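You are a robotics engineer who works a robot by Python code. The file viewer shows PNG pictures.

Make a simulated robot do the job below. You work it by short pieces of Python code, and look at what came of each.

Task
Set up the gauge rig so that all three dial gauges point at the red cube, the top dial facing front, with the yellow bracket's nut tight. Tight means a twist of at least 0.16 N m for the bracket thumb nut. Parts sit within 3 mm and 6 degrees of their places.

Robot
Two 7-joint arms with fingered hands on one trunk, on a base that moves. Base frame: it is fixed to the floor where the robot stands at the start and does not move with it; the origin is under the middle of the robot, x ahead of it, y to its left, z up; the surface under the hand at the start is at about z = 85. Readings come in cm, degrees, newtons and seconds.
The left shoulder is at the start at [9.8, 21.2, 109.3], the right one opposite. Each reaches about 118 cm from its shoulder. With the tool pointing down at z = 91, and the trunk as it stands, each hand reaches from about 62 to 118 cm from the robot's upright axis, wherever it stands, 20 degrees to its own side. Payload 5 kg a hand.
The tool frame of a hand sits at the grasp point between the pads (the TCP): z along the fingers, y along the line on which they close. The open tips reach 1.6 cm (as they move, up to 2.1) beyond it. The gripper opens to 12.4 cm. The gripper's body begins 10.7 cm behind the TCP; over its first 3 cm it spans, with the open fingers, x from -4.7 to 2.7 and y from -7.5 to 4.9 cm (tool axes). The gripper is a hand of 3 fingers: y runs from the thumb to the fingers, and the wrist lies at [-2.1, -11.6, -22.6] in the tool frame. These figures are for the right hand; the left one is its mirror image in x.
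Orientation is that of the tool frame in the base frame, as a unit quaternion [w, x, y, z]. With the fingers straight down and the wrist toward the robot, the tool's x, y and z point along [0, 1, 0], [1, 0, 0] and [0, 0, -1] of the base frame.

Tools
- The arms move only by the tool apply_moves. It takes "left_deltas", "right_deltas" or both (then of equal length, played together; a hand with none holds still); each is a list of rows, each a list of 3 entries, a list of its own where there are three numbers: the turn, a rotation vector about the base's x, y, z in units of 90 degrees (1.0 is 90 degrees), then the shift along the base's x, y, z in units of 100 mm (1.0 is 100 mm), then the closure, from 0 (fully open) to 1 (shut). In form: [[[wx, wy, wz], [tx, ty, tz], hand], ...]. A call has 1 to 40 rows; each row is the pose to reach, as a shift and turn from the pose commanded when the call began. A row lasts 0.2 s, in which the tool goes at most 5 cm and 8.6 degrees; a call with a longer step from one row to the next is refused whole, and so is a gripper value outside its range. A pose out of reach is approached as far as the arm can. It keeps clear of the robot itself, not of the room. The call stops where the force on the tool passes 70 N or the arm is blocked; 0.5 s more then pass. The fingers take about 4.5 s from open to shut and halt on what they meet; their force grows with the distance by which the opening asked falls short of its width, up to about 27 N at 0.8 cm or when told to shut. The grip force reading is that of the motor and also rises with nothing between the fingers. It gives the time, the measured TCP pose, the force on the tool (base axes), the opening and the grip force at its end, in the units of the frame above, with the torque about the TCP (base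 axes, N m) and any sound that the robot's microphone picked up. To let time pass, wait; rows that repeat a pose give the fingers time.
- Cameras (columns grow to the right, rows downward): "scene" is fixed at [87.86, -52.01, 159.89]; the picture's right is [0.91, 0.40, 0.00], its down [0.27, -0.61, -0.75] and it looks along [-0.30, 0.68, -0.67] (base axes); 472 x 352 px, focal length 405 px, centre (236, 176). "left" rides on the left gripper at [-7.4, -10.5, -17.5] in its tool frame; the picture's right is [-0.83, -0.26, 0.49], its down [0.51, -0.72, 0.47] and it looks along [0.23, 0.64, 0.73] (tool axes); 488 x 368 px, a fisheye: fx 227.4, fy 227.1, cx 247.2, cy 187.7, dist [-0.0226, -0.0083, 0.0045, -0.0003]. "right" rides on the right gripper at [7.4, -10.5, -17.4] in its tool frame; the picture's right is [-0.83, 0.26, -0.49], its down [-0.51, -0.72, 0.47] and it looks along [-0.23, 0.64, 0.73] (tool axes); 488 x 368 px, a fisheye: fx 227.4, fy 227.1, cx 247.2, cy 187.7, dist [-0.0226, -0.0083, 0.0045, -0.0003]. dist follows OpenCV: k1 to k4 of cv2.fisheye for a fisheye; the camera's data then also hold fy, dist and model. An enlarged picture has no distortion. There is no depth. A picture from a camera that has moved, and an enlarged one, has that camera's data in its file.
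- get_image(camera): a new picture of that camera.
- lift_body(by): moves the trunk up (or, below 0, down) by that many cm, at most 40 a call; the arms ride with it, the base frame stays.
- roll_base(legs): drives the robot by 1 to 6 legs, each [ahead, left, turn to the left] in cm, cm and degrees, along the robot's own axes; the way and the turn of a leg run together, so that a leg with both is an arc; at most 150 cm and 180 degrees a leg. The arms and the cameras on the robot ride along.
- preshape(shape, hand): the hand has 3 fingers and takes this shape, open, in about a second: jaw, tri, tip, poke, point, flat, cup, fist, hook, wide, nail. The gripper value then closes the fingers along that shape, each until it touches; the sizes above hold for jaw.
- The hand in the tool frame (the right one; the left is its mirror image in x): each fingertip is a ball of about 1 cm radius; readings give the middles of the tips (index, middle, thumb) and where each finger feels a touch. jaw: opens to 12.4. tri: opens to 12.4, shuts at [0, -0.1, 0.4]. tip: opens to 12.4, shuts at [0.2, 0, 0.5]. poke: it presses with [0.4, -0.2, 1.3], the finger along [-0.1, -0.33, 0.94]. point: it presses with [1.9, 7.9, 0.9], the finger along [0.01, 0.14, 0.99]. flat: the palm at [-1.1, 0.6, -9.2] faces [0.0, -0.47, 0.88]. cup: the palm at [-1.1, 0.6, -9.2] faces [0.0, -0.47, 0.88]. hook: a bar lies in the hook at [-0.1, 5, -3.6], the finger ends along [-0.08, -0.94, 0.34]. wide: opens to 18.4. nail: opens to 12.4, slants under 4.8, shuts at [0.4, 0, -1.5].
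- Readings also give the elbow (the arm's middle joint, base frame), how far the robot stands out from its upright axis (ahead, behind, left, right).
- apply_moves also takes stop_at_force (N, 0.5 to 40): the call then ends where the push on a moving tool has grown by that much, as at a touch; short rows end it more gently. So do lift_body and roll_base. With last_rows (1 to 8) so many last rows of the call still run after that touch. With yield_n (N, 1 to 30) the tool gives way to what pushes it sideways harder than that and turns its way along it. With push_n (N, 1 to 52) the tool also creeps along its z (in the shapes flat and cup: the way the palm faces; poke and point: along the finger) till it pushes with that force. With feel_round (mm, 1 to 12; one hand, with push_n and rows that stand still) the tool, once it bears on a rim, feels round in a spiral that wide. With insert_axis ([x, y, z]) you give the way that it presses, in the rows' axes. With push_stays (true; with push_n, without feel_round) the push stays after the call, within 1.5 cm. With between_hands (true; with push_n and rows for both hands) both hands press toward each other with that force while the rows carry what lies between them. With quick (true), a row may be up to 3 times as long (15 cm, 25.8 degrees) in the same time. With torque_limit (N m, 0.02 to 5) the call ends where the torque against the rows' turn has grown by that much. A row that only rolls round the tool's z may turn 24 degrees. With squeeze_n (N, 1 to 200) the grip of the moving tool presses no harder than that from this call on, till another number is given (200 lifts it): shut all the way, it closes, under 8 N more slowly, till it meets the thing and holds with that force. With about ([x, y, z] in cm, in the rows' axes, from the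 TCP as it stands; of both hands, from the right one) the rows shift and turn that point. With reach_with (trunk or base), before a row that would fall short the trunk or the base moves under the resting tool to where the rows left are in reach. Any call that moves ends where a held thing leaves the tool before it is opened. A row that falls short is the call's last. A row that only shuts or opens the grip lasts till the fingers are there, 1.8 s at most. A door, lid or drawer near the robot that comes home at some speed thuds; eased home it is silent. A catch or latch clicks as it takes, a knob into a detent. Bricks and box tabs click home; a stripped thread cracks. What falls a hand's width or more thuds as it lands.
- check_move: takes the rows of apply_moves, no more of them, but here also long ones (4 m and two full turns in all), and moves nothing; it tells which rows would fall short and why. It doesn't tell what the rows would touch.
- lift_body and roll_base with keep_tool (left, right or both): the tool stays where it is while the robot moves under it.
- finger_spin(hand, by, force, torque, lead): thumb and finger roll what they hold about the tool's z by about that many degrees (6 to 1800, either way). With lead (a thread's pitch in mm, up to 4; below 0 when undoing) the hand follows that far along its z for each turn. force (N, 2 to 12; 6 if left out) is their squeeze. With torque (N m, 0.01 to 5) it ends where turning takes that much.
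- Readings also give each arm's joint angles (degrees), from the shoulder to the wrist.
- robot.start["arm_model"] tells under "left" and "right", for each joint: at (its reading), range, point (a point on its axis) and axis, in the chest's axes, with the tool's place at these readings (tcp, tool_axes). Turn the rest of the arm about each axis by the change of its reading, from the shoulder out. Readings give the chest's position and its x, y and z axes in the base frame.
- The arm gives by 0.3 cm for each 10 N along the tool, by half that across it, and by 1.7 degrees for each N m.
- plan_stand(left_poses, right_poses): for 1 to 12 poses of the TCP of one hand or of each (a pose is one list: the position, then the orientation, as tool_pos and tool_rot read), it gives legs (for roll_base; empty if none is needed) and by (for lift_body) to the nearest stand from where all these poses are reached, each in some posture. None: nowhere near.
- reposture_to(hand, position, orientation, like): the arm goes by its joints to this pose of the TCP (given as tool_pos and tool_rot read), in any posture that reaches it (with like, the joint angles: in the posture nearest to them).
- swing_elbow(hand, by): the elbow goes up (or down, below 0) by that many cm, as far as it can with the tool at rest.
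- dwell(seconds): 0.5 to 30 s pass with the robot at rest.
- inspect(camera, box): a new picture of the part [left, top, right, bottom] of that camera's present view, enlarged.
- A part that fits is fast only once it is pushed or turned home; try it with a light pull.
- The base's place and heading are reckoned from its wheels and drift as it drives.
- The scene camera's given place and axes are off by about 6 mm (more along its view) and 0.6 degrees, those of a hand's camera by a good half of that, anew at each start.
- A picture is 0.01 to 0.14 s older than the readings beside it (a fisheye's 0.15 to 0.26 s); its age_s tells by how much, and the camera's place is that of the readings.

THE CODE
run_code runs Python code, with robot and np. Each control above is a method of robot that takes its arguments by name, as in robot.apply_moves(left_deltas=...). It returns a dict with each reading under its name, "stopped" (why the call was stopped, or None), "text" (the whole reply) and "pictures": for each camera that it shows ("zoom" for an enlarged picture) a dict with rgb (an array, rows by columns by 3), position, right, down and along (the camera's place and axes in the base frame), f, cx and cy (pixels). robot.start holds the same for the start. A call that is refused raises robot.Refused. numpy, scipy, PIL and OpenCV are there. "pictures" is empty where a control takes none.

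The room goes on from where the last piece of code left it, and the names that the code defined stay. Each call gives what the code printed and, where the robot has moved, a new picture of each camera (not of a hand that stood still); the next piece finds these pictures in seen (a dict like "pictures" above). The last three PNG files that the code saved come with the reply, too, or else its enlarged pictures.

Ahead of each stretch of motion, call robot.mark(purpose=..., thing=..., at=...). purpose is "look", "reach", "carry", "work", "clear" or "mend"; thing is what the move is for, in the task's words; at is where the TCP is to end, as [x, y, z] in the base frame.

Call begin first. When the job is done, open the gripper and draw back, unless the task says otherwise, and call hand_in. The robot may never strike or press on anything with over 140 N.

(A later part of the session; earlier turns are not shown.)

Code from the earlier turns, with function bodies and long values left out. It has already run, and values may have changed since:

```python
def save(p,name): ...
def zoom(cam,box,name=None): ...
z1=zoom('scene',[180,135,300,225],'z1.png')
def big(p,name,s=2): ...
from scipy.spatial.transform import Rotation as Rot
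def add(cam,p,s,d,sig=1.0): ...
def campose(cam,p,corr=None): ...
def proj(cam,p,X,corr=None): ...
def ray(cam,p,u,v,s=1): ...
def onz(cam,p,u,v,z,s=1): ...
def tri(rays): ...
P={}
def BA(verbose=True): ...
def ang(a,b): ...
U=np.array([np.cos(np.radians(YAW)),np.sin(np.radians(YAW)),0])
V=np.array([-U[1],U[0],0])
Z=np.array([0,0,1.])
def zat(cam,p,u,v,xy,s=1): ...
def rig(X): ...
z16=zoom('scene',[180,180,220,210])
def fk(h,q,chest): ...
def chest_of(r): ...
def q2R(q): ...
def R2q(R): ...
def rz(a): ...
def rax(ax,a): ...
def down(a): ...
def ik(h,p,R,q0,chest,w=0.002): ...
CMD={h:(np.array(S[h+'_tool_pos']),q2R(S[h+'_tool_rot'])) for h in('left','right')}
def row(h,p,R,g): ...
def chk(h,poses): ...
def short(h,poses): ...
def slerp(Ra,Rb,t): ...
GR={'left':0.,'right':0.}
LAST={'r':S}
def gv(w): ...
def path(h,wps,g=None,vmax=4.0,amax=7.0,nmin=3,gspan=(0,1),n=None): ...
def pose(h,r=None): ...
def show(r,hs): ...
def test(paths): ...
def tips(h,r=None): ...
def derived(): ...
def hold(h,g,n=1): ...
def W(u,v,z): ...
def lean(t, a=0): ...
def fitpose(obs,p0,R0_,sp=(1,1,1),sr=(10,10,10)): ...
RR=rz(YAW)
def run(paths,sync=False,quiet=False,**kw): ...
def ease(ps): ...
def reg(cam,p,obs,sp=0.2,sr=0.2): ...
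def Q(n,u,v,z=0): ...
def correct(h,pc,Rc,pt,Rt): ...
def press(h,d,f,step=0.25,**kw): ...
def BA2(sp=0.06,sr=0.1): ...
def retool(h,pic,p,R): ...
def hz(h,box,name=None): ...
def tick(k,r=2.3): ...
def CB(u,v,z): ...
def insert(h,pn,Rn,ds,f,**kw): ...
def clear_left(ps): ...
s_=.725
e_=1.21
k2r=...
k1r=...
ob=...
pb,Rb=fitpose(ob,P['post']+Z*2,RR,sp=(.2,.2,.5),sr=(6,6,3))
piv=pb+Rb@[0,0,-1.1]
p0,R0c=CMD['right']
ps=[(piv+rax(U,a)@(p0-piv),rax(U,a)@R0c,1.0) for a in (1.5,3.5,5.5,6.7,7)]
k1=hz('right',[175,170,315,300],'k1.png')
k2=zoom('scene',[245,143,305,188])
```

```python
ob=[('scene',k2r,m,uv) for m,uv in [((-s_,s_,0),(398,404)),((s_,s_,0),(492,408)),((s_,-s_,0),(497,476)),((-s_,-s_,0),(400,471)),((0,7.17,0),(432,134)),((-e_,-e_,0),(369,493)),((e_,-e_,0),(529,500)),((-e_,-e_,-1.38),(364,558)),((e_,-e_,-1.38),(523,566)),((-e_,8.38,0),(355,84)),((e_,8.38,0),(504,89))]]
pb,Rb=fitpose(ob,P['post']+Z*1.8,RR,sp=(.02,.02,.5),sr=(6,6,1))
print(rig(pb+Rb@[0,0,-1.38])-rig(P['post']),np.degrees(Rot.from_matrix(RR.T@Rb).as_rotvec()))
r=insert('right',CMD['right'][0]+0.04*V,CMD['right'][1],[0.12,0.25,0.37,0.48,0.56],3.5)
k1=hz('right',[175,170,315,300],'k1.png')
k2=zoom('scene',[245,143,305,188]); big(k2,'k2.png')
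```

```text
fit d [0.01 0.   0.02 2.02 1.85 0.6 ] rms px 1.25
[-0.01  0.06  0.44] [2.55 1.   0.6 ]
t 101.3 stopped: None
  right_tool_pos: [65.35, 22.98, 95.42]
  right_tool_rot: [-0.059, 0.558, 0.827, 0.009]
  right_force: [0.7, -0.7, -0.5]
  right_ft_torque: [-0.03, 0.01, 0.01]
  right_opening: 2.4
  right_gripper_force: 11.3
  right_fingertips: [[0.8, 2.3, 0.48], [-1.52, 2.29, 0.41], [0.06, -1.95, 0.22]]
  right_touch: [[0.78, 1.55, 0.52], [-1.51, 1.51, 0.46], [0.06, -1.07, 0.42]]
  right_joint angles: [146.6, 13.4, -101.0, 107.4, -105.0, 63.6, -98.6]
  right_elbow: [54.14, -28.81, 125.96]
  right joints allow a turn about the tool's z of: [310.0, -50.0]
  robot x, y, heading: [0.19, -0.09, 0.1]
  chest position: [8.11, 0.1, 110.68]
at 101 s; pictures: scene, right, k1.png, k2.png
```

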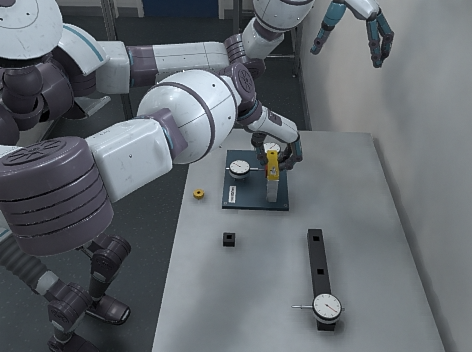

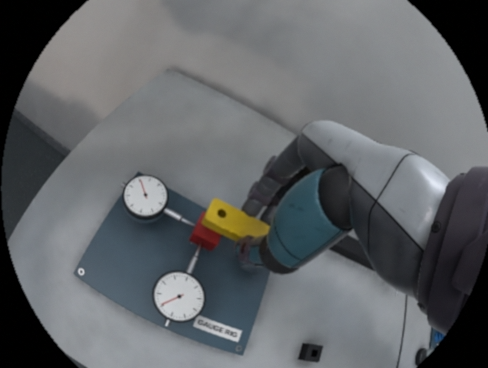

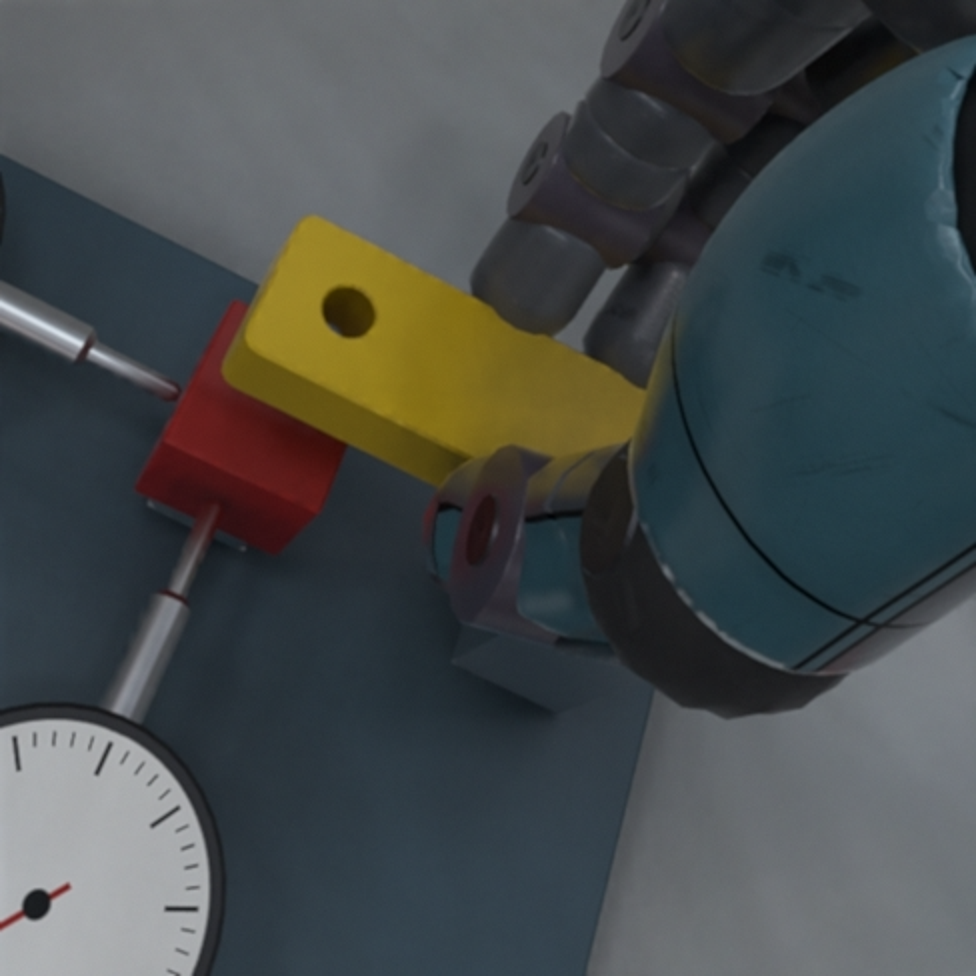

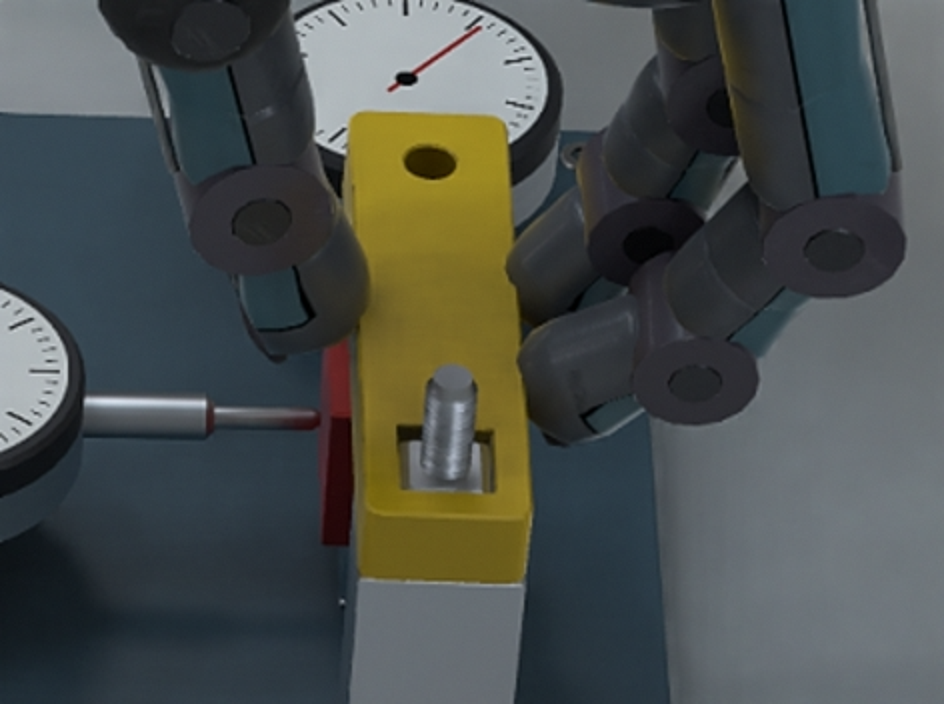

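```python
p0,R0c=CMD['right']
RN=down(0)
gpN=P['nut'].copy(); gpN[2]=86.9
robot.mark(purpose='clear',thing='yellow bracket',at=list(p0+Z*5))
r=run({'right':hold('right',gv(4.6))},quiet=True); print(r['right_opening'])
ps=ease(path('right',[(p0+Z*6.5,slerp(R0c,RN,.2)),(gpN+Z*14+V*2,RN),(gpN+Z*4.2,RN)],g=gv(8),vmax=3.2))
print([rig(x[0]).round(1).tolist() for x in ps]); tt=test({'right':ps}); cl=clear_left(ps); print(len(ps),tt,cl)
if 'every' in tt and min(cl)>7.5 and r['right_opening']>4:
    robot.mark(purpose='reach',thing='bracket thumb nut',at=list(gpN))
    r=run({'right':ps},quiet=True)
    r=robot.preshape(shape='tip',hand='right'); LAST['r']=r; GR['right']=0; show(r,['right'])
    n1=hz('right',[185,190,285,290],'n1.png')
    n0=hz('right',[190,90,310,190],'n0.png')
    k2=zoom('scene',[245,143,305,188]); big(k2,'k2.png')
    print(proj('right',n1,P['nut'])*2,CMD['right'][0]-pose('right')[0])
```

```text
4.41
[[-0.3, 3.7, 96.5], [-0.9, 3.7, 98.5], [-3.2, 3.5, 100.6], [-6.3, 3.4, 101.4], [-9.4, 3.2, 101.4], [-12.5, 2.9, 100.9], [-15.3, 2.5, 99.5], [-17.3, 1.9, 97.1], [-18.3, 1.3, 94.2], [-18.5, 0.8, 92.1], [-18.6, 0.7, 91.4], [-18.6, 0.6, 91.1], [-18.6, 0.6, 91.1]]
13 every row is in reach [np.float64(20.7), np.float64(26.3), np.float64(19.9)]
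t 106.4 stopped: None
  right_tool_pos: [49.34, 13.23, 91.22]
  right_tool_rot: [-0.001, 0.567, 0.824, 0.001]
  right_force: [0.0, -0.3, -0.3]
  right_ft_torque: [-0.01, -0.05, 0.01]
  right_opening: 11.62
  right_gripper_force: 0.1
  right_fingertips: [[-0.02, 6.93, 0.41], [-1.32, -0.45, -5.09], [-0.07, -7.18, 0.12]]
  right_joint angles: [146.2, 18.8, -100.0, 136.1, -116.2, 79.0, -77.9]
  right_elbow: [53.28, -33.46, 125.37]
  robot x, y, heading: [0.19, -0.09, 0.1]
  chest position: [8.11, 0.1, 110.67]
[497.72 475.15] [ 0.03 -0.03 -0.12]
at 109 s; pictures: scene, right, n1.png, n0.png, k2.png
```

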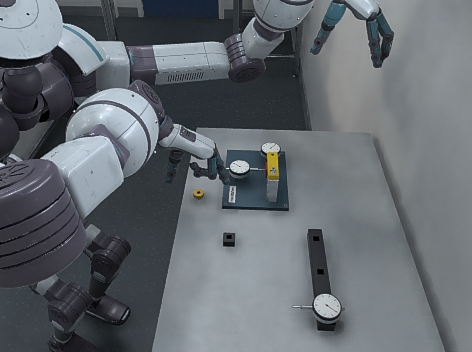

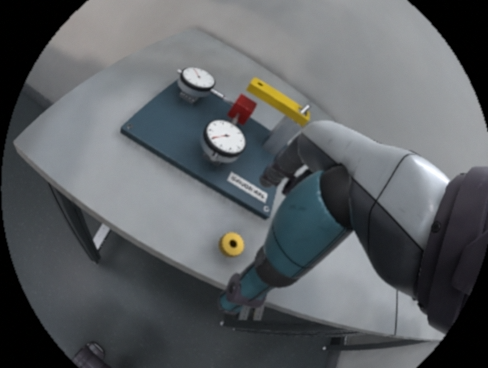

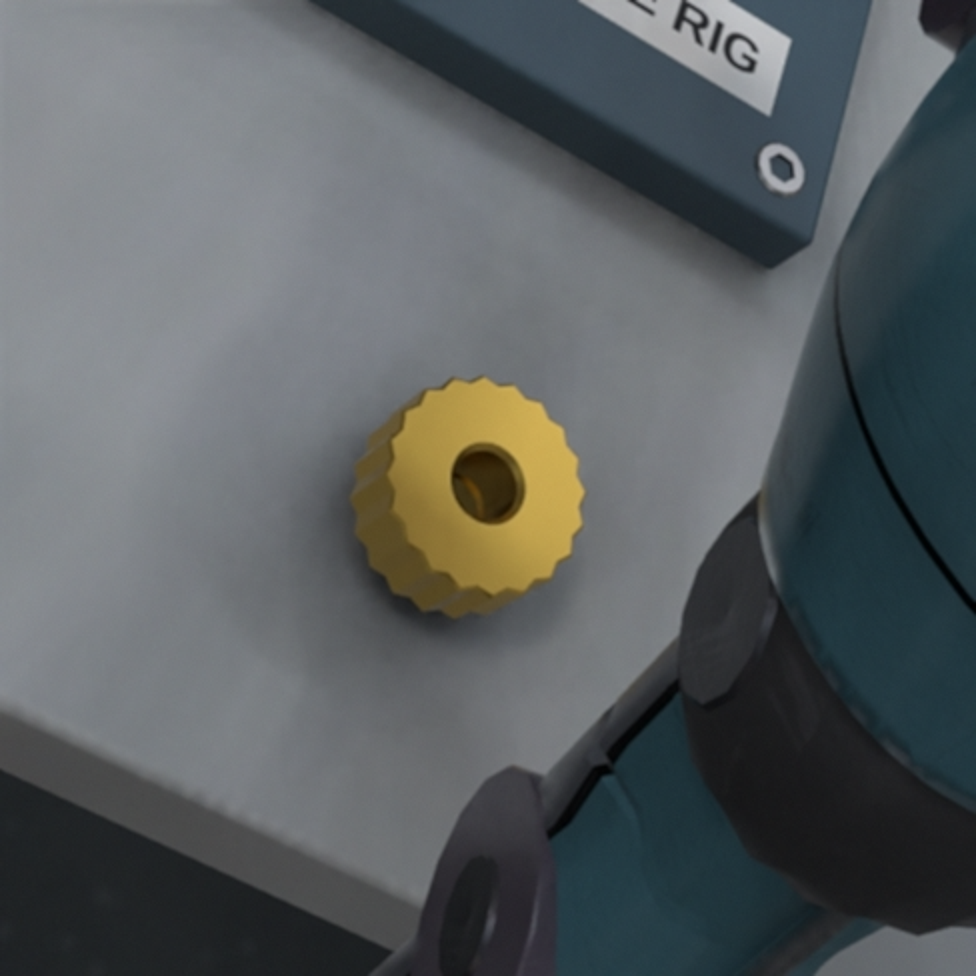

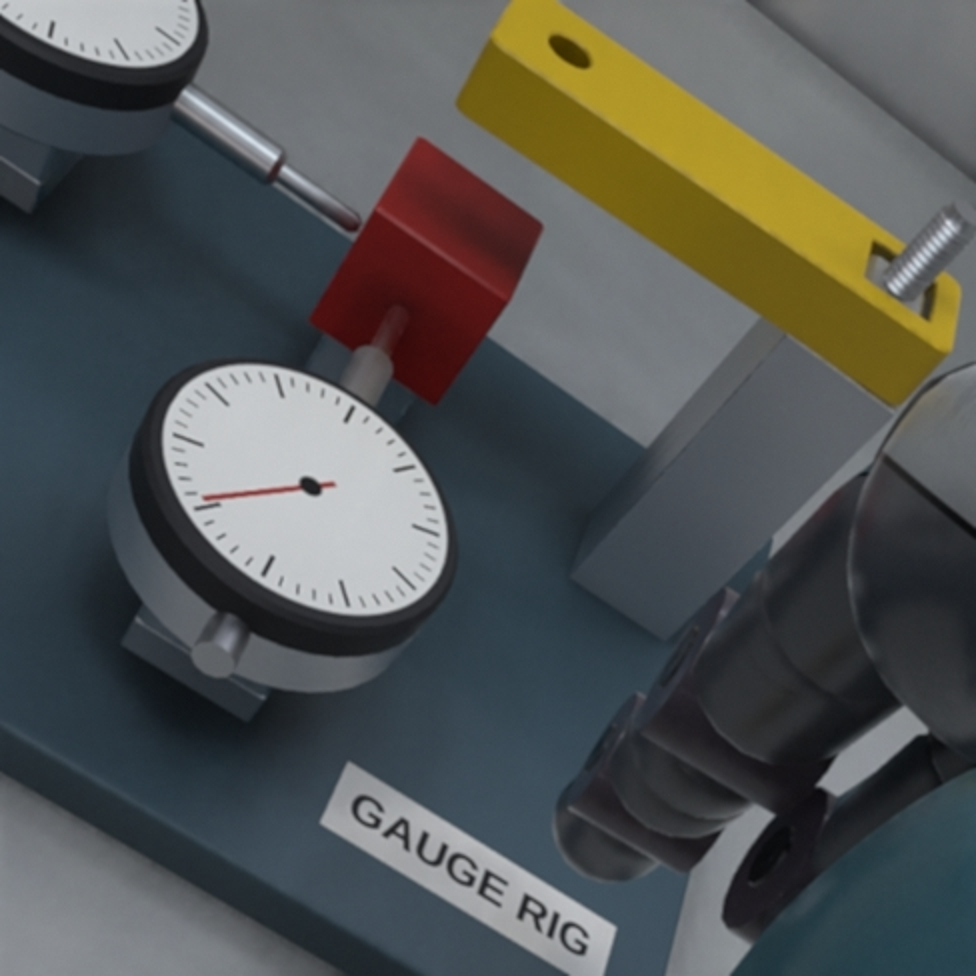

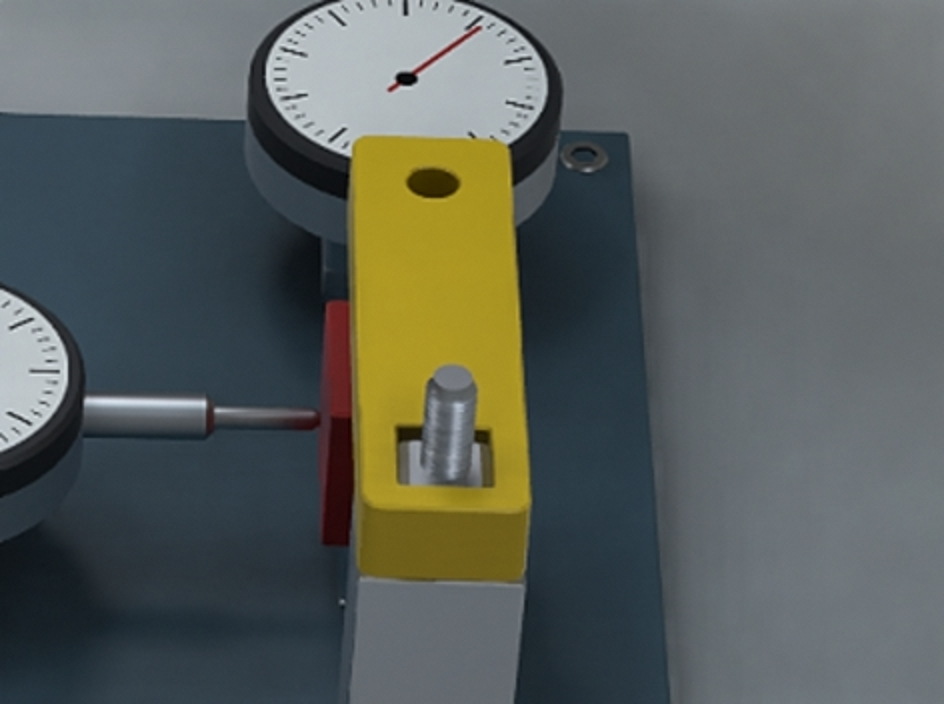

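```python
N,e=tri([ray('right',n1,488,483,2),ray('scene',z16,442,293,2)]); print(N,e,P['nut'])
print('screw',tri([ray('right',n1,781,168,2),ray('scene',z1,179,267)]),P['sNF'])
N=onz('right',n1,488,483,86.9,2); print(N)
print('dia',np.linalg.norm(onz('scene',z16,314,300,87,2)-onz('scene',z16,571,295,87,2)))
X=onz('scene',z16,444,383,87.0,2); print('knurl bottom',zat('scene',z16,446,449,X,2))
gpN=N-RN@np.array([0.08,-0.15,0]); gpN[2]=86.95-0.08
ps=ease(path('right',[(gpN+Z*2.5,RN),(gpN,RN)],g=gv(4.0),vmax=1.5,gspan=(0,0.95)))
print(len(ps),[(round(x[0][2],1),round(12.4*(1-x[2]),1)) for x in ps])
r=run({'right':ps},stop_at_force=4)
n1=hz('right',[200,180,290,280],'n1.png')
n2=zoom('scene',[170,168,230,213]); big(n2,'n2.png')
```

```text
[49.29 13.24 86.96] [0.05, 0.05] [49.37 13.2  87.05]
screw (array([56.96, 12.98, 86.39]), [0.04, 0.04]) [57.03 13.01 86.43]
[49.29 13.2  86.9 ]
dia 2.807489705578325
knurl bottom (85.99, 0.04)
18 [(np.float64(91.0), np.float64(11.8)), (np.float64(90.8), np.float64(11.3)), (np.float64(90.5), np.float64(10.7)), (np.float64(90.2), np.float64(10.2)), (np.float64(89.9), np.float64(9.6)), (np.float64(89.6), np.float64(9.1)), (np.float64(89.3), np.float64(8.5)), (np.float64(89.0), np.float64(8.0)), (np.float64(88.7), np.float64(7.4)), (np.float64(88.4), np.float64(6.9)), (np.float64(88.1), np.float64(6.3)), (np.float64(87.8), np.float64(5.8)), (np.float64(87.5), np.float64(5.2)), (np.float64(87.2), np.float64(4.7)), (np.float64(87.0), np.float64(4.1)), (np.float64(86.9), np.float64(4.0)), (np.float64(86.9), np.float64(4.0)), (np.float64(86.9), np.float64(4.0))]
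t 114.7 stopped: None
  right_tool_pos: [49.44, 13.21, 87.03]
  right_tool_rot: [-0.001, 0.567, 0.824, 0.001]
  right_force: [0.2, -0.4, -0.2]
  right_ft_torque: [-0.01, -0.01, -0.05]
  right_opening: 3.92
  right_gripper_force: 0.0
  right_fingertips: [[0.05, 2.93, 0.46], [-1.23, -0.41, -5.68], [-0.03, -3.09, 0.37]]
  right_joint angles: [143.0, 17.8, -104.1, 136.4, -122.2, 78.6, -75.4]
  right_elbow: [54.28, -32.57, 122.8]
  right joints allow a turn about the tool's z of: [290.0, -60.0]
  robot x, y, heading: [0.19, -0.09, 0.1]
  chest position: [8.11, 0.1, 110.7]
at 115 s; pictures: scene, right, n1.png, n2.png
```

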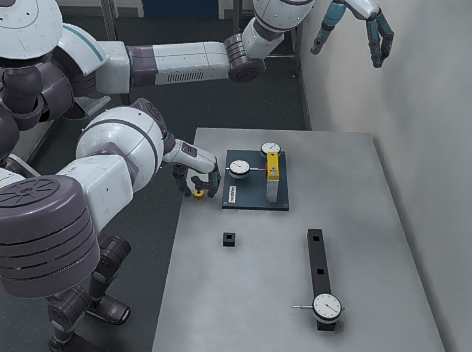

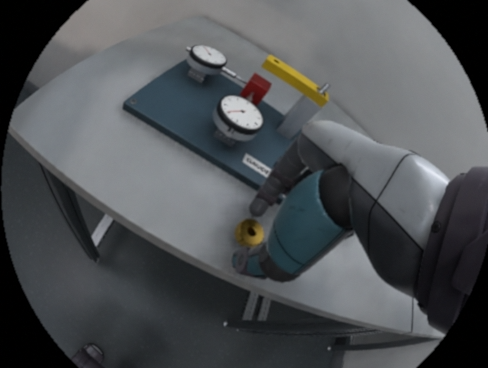

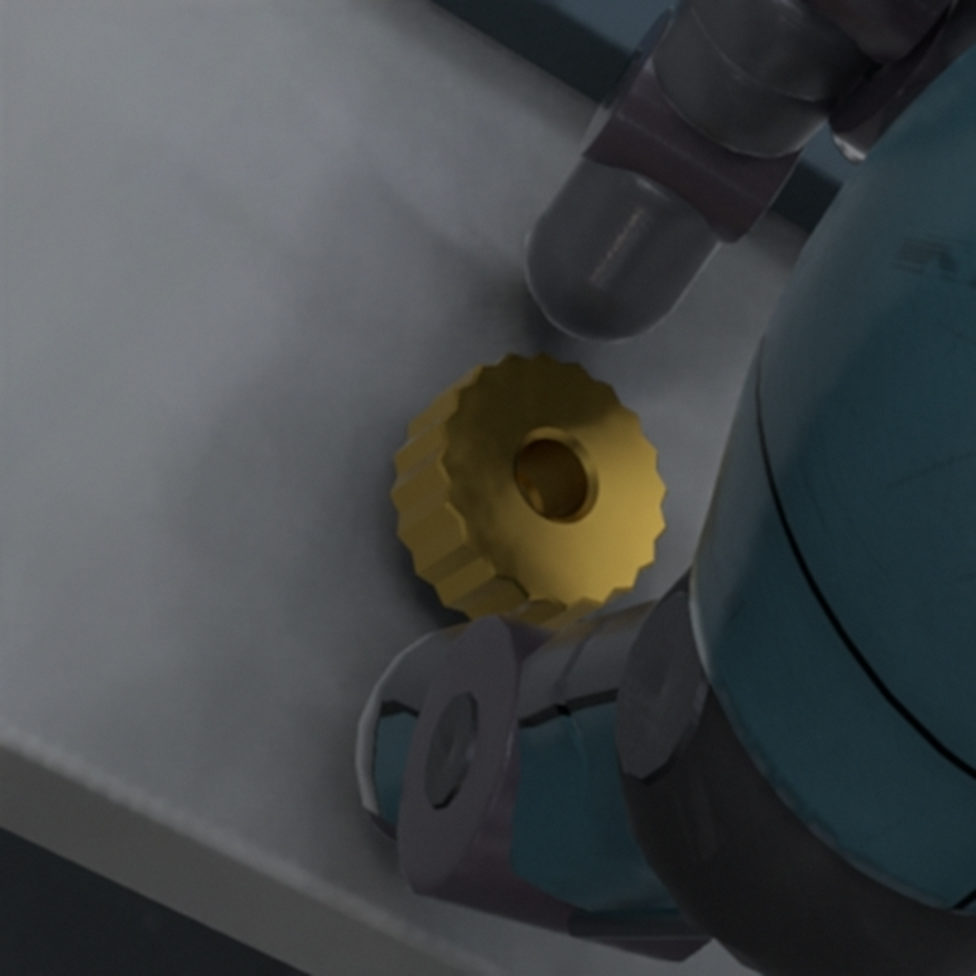

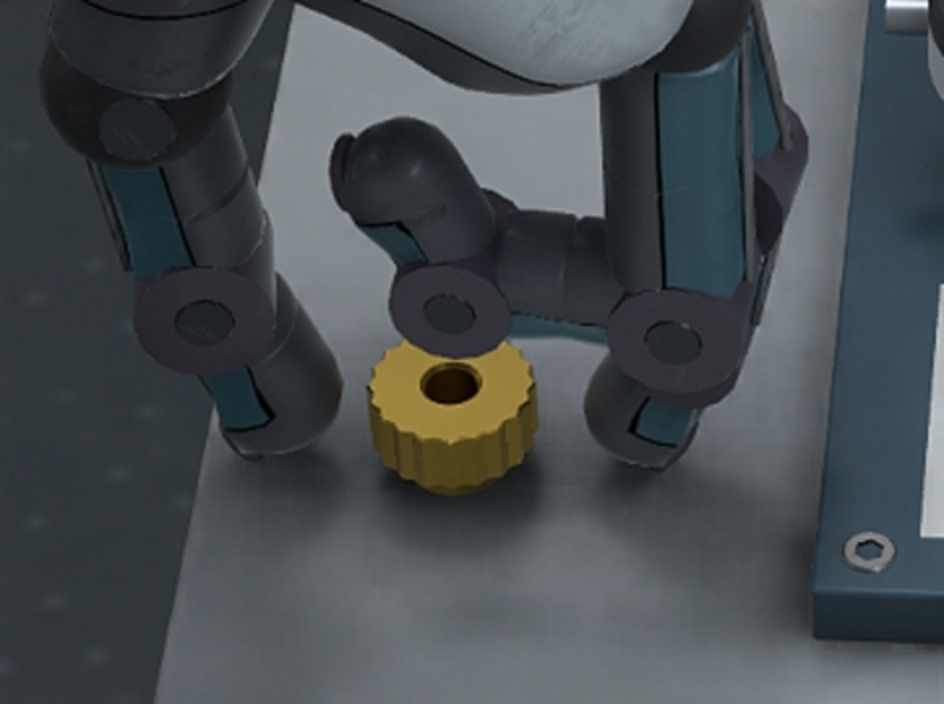

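```python
N,e=tri([ray('right',n1,556,473,2),ray('scene',n2,451,383,2)]); p,R=pose('right'); nt=R.T@(N-p); print(N,e,nt)
p0=CMD['right'][0]-Z*0.12+RN@np.array([np.clip(nt[0]-0.08,-.2,.2),0,0])
r=run({'right':[(p0,RN,gv(3.6)),(p0,RN,1.0),(p0,RN,1.0)]},squeeze_n=9)
n1=hz('right',[200,180,290,280],'n1.png')
n2=zoom('scene',[170,168,230,213]); big(n2,'n2.png')
```

```text
[49.32 13.27 86.98] [0.01, 0.01] [ 0.1  -0.09  0.05]
t 116.8 stopped: None
  right_tool_pos: [49.38, 13.32, 86.83]
  right_tool_rot: [-0.001, 0.567, 0.824, 0.001]
  right_force: [0.8, 0.4, 0.3]
  right_mean force: [0.2, -0.17, 0.16]
  right_ft_torque: [0.01, 0.0, 0.01]
  right_opening: 2.38
  right_gripper_force: 8.7
  right_fingertips: [[0.23, 1.88, 0.5], [-1.27, -0.57, -6.55], [0.02, -2.27, 0.23]]
  right_touch: [[0.22, 1.18, 0.46], -, [0.15, -1.4, 0.24]]
  right_joint angles: [142.9, 17.6, -104.2, 136.3, -122.3, 78.7, -75.3]
  right_elbow: [54.54, -32.37, 122.7]
  right joints allow a turn about the tool's z of: [290.0, -60.0]
  robot x, y, heading: [0.19, -0.09, 0.1]
  chest position: [8.11, 0.1, 110.7]
at 117 s; pictures: scene, right, n1.png, n2.png
```

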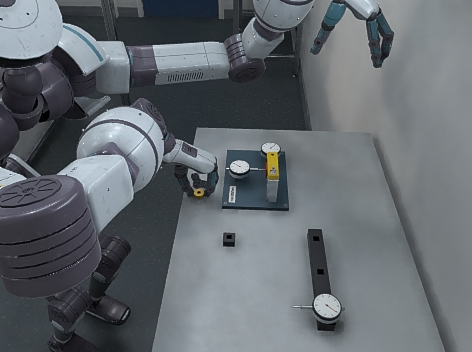

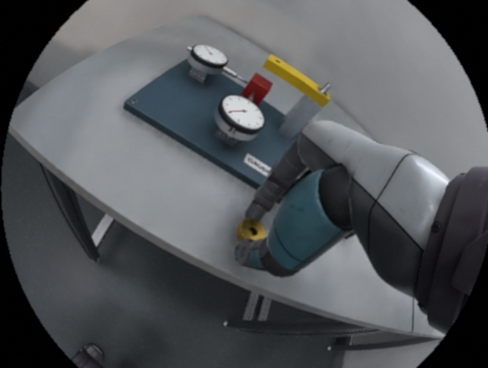

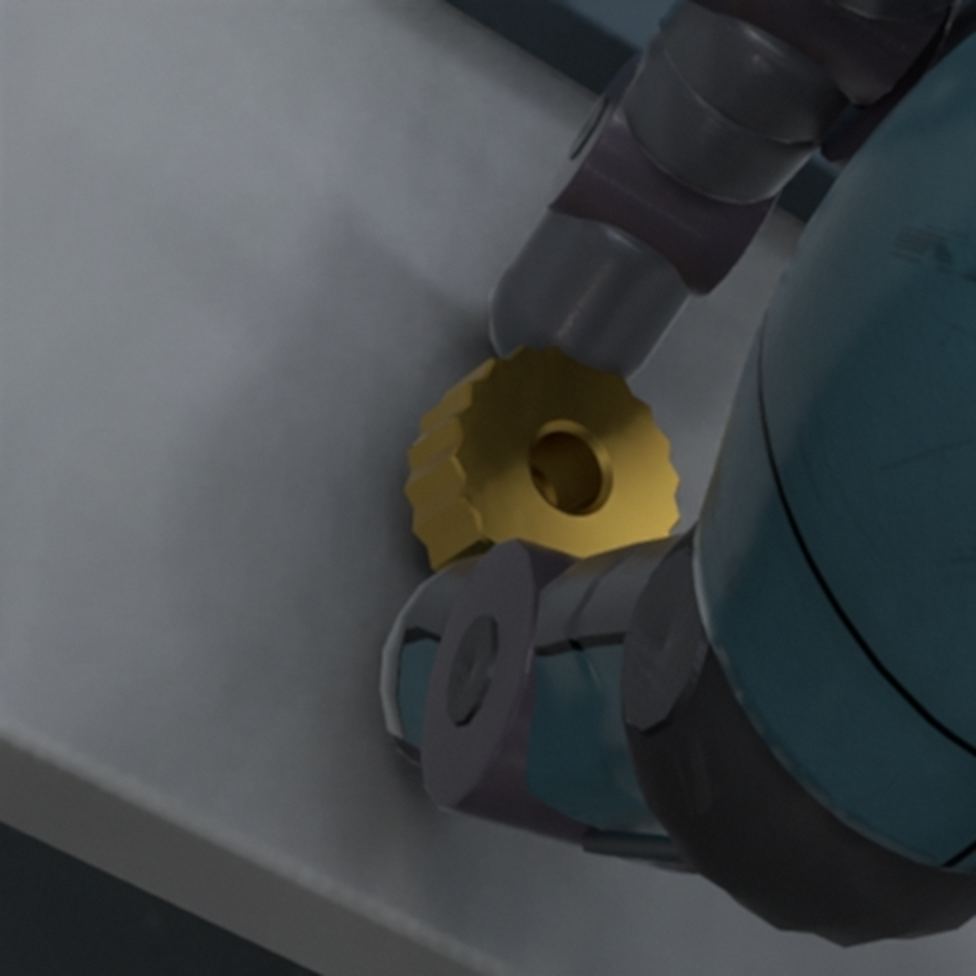

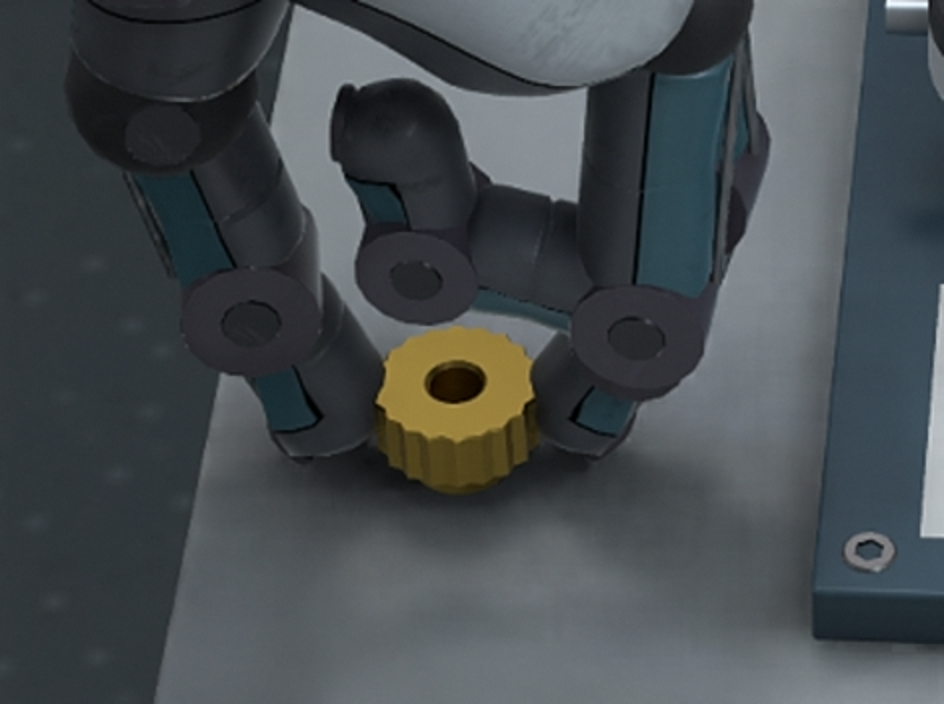

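```python
N,e=tri([ray('right',n1,571,467,2),ray('scene',n2,456,382,2)]); p,R=pose('right'); nt=R.T@(N-p); print(N,e,nt)
n1a=n1
over=P['stud']+Z*(1.8+0.7)-RN@nt
robot.mark(purpose='carry',thing='bracket thumb nut',at=list(over-Z*1.2))
p0=CMD['right'][0]
ps=ease(path('right',[(p0+Z*12,RN),(over+Z*3-U*3,RN),(over,RN)],vmax=2.2))
print([rig(x[0]).round(1).tolist() for x in ps]); tt=test({'right':ps}); cl=clear_left(ps); print(len(ps),tt,cl)
if 'every' in tt and min(cl)>7.5:
    r=run({'right':ps})
    n1=hz('right',[200,180,290,280],'n1.png')
    n2=zoom('scene',[245,140,305,185]); big(n2,'n2.png')
    n3=zoom('left',[385,245,440,300]); big(n3,'n3.png')
```

```text
[49.35 13.35 86.94] [0.01, 0.01] [ 0.03 -0.02 -0.11]
[[-18.5, 0.6, 87.5], [-18.4, 0.6, 88.9], [-18.2, 0.6, 91.1], [-17.7, 0.6, 93.3], [-17.0, 0.5, 95.3], [-15.9, 0.5, 97.2], [-14.4, 0.4, 98.8], [-12.5, 0.4, 99.9], [-10.4, 0.3, 100.6], [-8.3, 0.2, 100.9], [-6.1, 0.1, 101.1], [-3.9, 0.0, 101.0], [-1.8, -0.0, 100.4], [-0.5, -0.0, 99.7], [-0.1, -0.0, 99.4], [-0.0, -0.0, 99.3], [0.0, -0.0, 99.2]]
17 every row is in reach [np.float64(21.6), np.float64(27.9), np.float64(21.3)]
t 120.3 stopped: None
  right_tool_pos: [66.74, 19.54, 99.32]
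  right_tool_rot: [-0.001, 0.567, 0.824, 0.0]
  right_force: [1.6, 0.7, 0.7]
  right_ft_torque: [0.04, 0.01, -0.02]
  right_opening: 2.16
  right_gripper_force: 8.9
  right_fingertips: [[0.28, 2.03, 0.51], [-1.23, -0.24, -7.13], [0.13, -2.2, 0.29]]
  right_touch: [[0.2, 1.3, 0.55], -, [0.22, -1.38, 0.4]]
  right_joint angles: [147.0, 15.7, -97.1, 108.5, -107.0, 71.7, -102.4]
  right_elbow: [53.83, -30.76, 126.22]
  right joints allow a turn about the tool's z of: [300.0, -50.0]
  robot x, y, heading: [0.19, -0.09, 0.1]
  chest position: [7.98, -0.09, 110.89]
at 120 s; pictures: scene, right, n1.png, n2.png, n3.png
```

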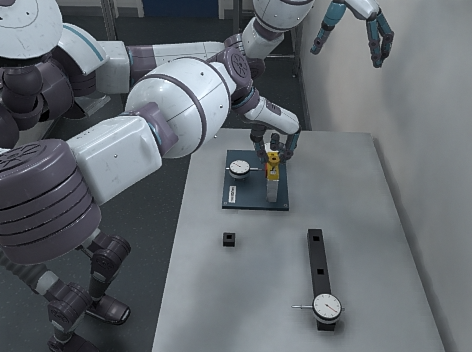

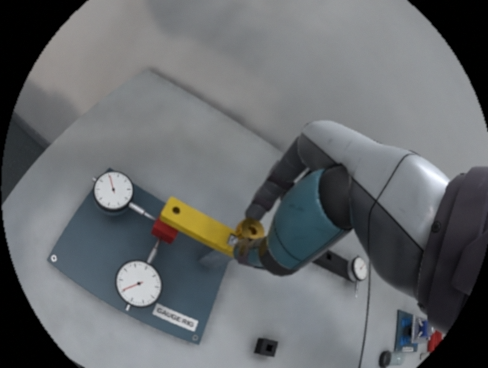

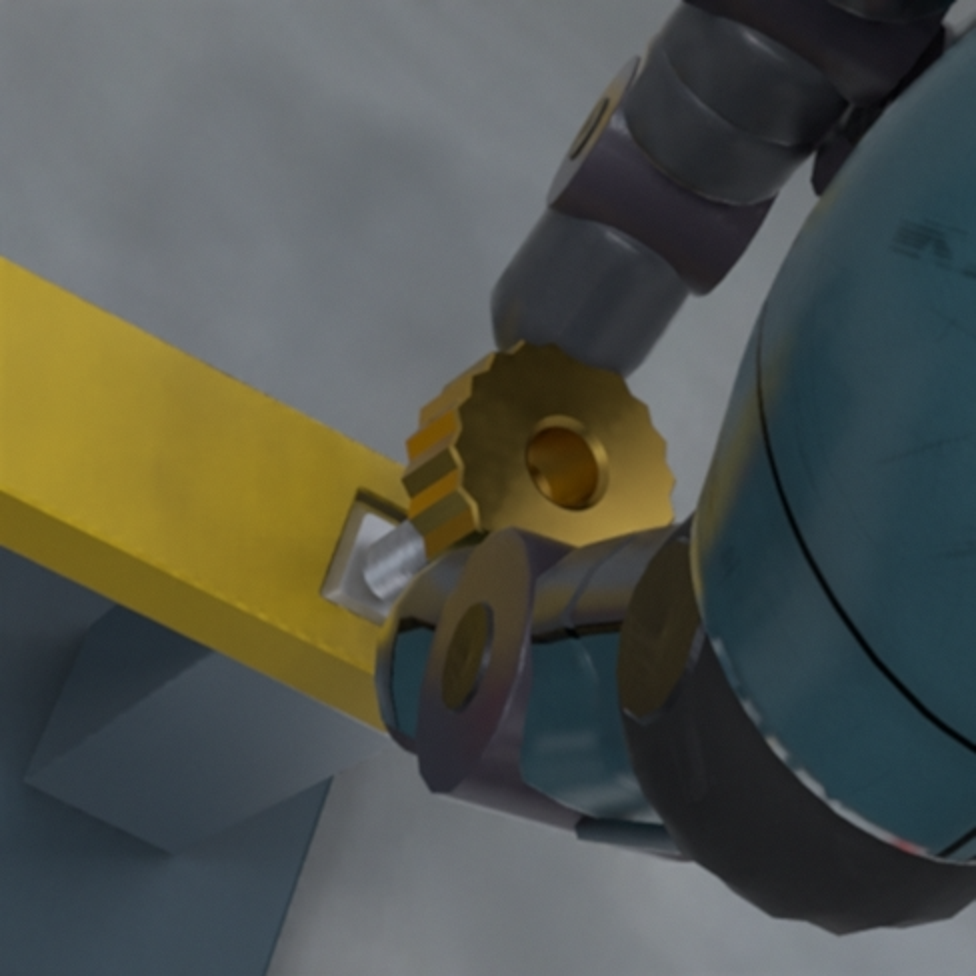

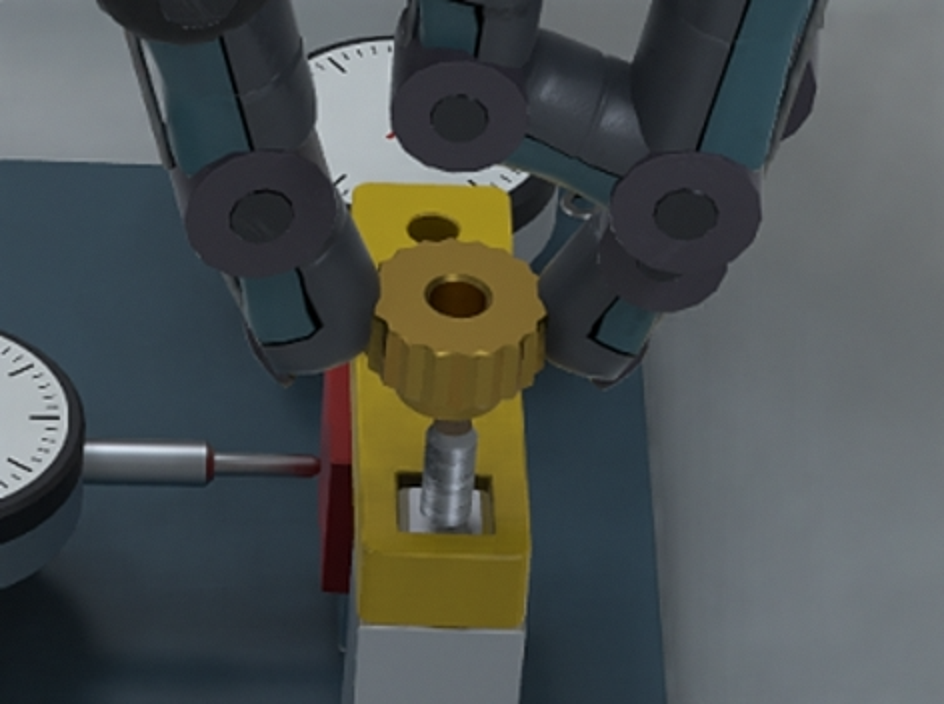

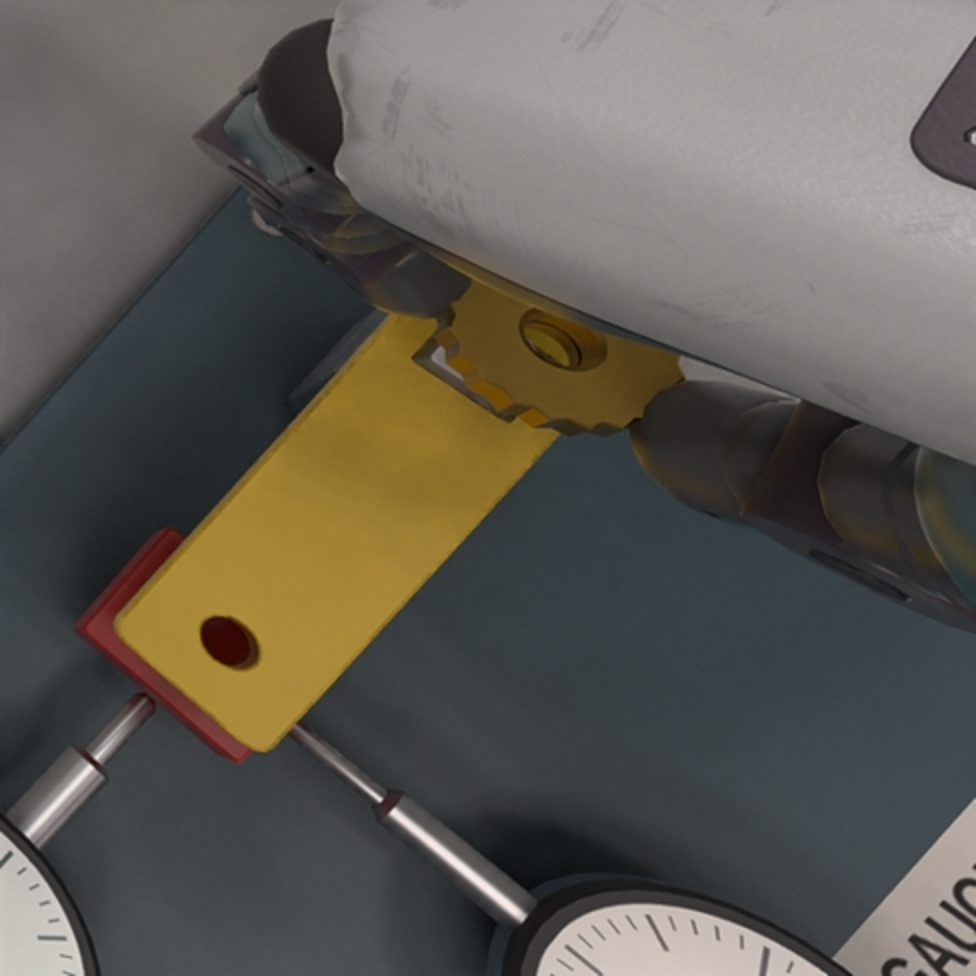

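```python
n2r=reg('scene',n2,[(P['pNB'],(526,631)),(P['pNF'],(356,627)),(P['stud'],(454,424)),(CB(-1,1,1),(326,348)),(CB(-1,-1,1),(326,464))],sp=0.1,sr=0.05)
n3r=reg('left',n3,[(CB(1,-1,1),(168,526)),(CB(1,1,1),(75,627)),(CB(-1,1,1),(243,766)),(Q('post',1.28,1.28,-7.38),(288,400))])
n1r=reg('right',n1,[(Q('post',-1.28,1.28,-7.38),(22,778)),(Q('post',-1.28,-1.28,-7.38),(170,857)),(Q('post',.725,.76,1.38),(360,487)),(Q('post',-.725,.76,1.38),(320,594))])
rs=[ray('scene',n2r,458,296,2),ray('right',n1r,567,462,2),ray('left',n3r,563,338,2)]
for sel in ((0,1,2),(0,1),(0,2)):
    N,e=tri([rs[i] for i in sel]); print(rig(N)-rig(P['stud']),e)
N,e=tri(rs)
```

```text
reg [-0.02 -0.03 -0.04  0.02  0.   -0.02] rms px 1.96
reg [ 0.06 -0.24 -0.52  0.27 -0.06 -0.03] rms px 3.3
reg [-0.03 -0.26 -0.13 -0.22 -0.17  0.16] rms px 1.81
[-0.13  0.09  2.46] [0.07, 0.02, 0.06]
[-0.09  0.08  2.45] [0.04, 0.04]
[-0.12  0.1   2.46] [0.06, 0.06]
at 120 s; pictures: none, as the robot has not moved
```

```python
pn=CMD['right'][0]+0.13*U-0.09*V
r=insert('right',pn,RN,[0.25,0.5,0.7,0.85,1.0,1.15,1.3,1.45,1.6,1.75],3)
n1=hz('right',[200,180,290,280],'n1.png')
n2=zoom('scene',[245,140,305,185]); big(n2,'n2.png')
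n3=zoom('left',[385,245,440,300]); big(n3,'n3.png')
```

```text
t 122.6 stopped: None
  right_tool_pos: [67.0, 19.42, 97.7]
  right_tool_rot: [-0.001, 0.567, 0.824, 0.001]
  right_force: [-0.7, 0.2, 0.1]
  right_ft_torque: [0.02, 0.04, 0.02]
  right_opening: 2.16
  right_gripper_force: 9.1
  right_fingertips: [[0.28, 2.03, 0.51], [-1.23, -0.24, -7.13], [0.13, -2.2, 0.29]]
  right_touch: [[0.27, 1.32, 0.51], -, [0.2, -1.4, 0.36]]
  right_joint angles: [145.9, 15.7, -98.0, 108.9, -108.7, 71.1, -101.6]
  right_elbow: [53.82, -30.43, 125.21]
  right joints allow a turn about the tool's z of: [300.0, -50.0]
  robot x, y, heading: [0.19, -0.09, 0.1]
  chest position: [7.97, -0.1, 110.89]
at 123 s; pictures: scene, right, n1.png, n2.png, n3.png
```

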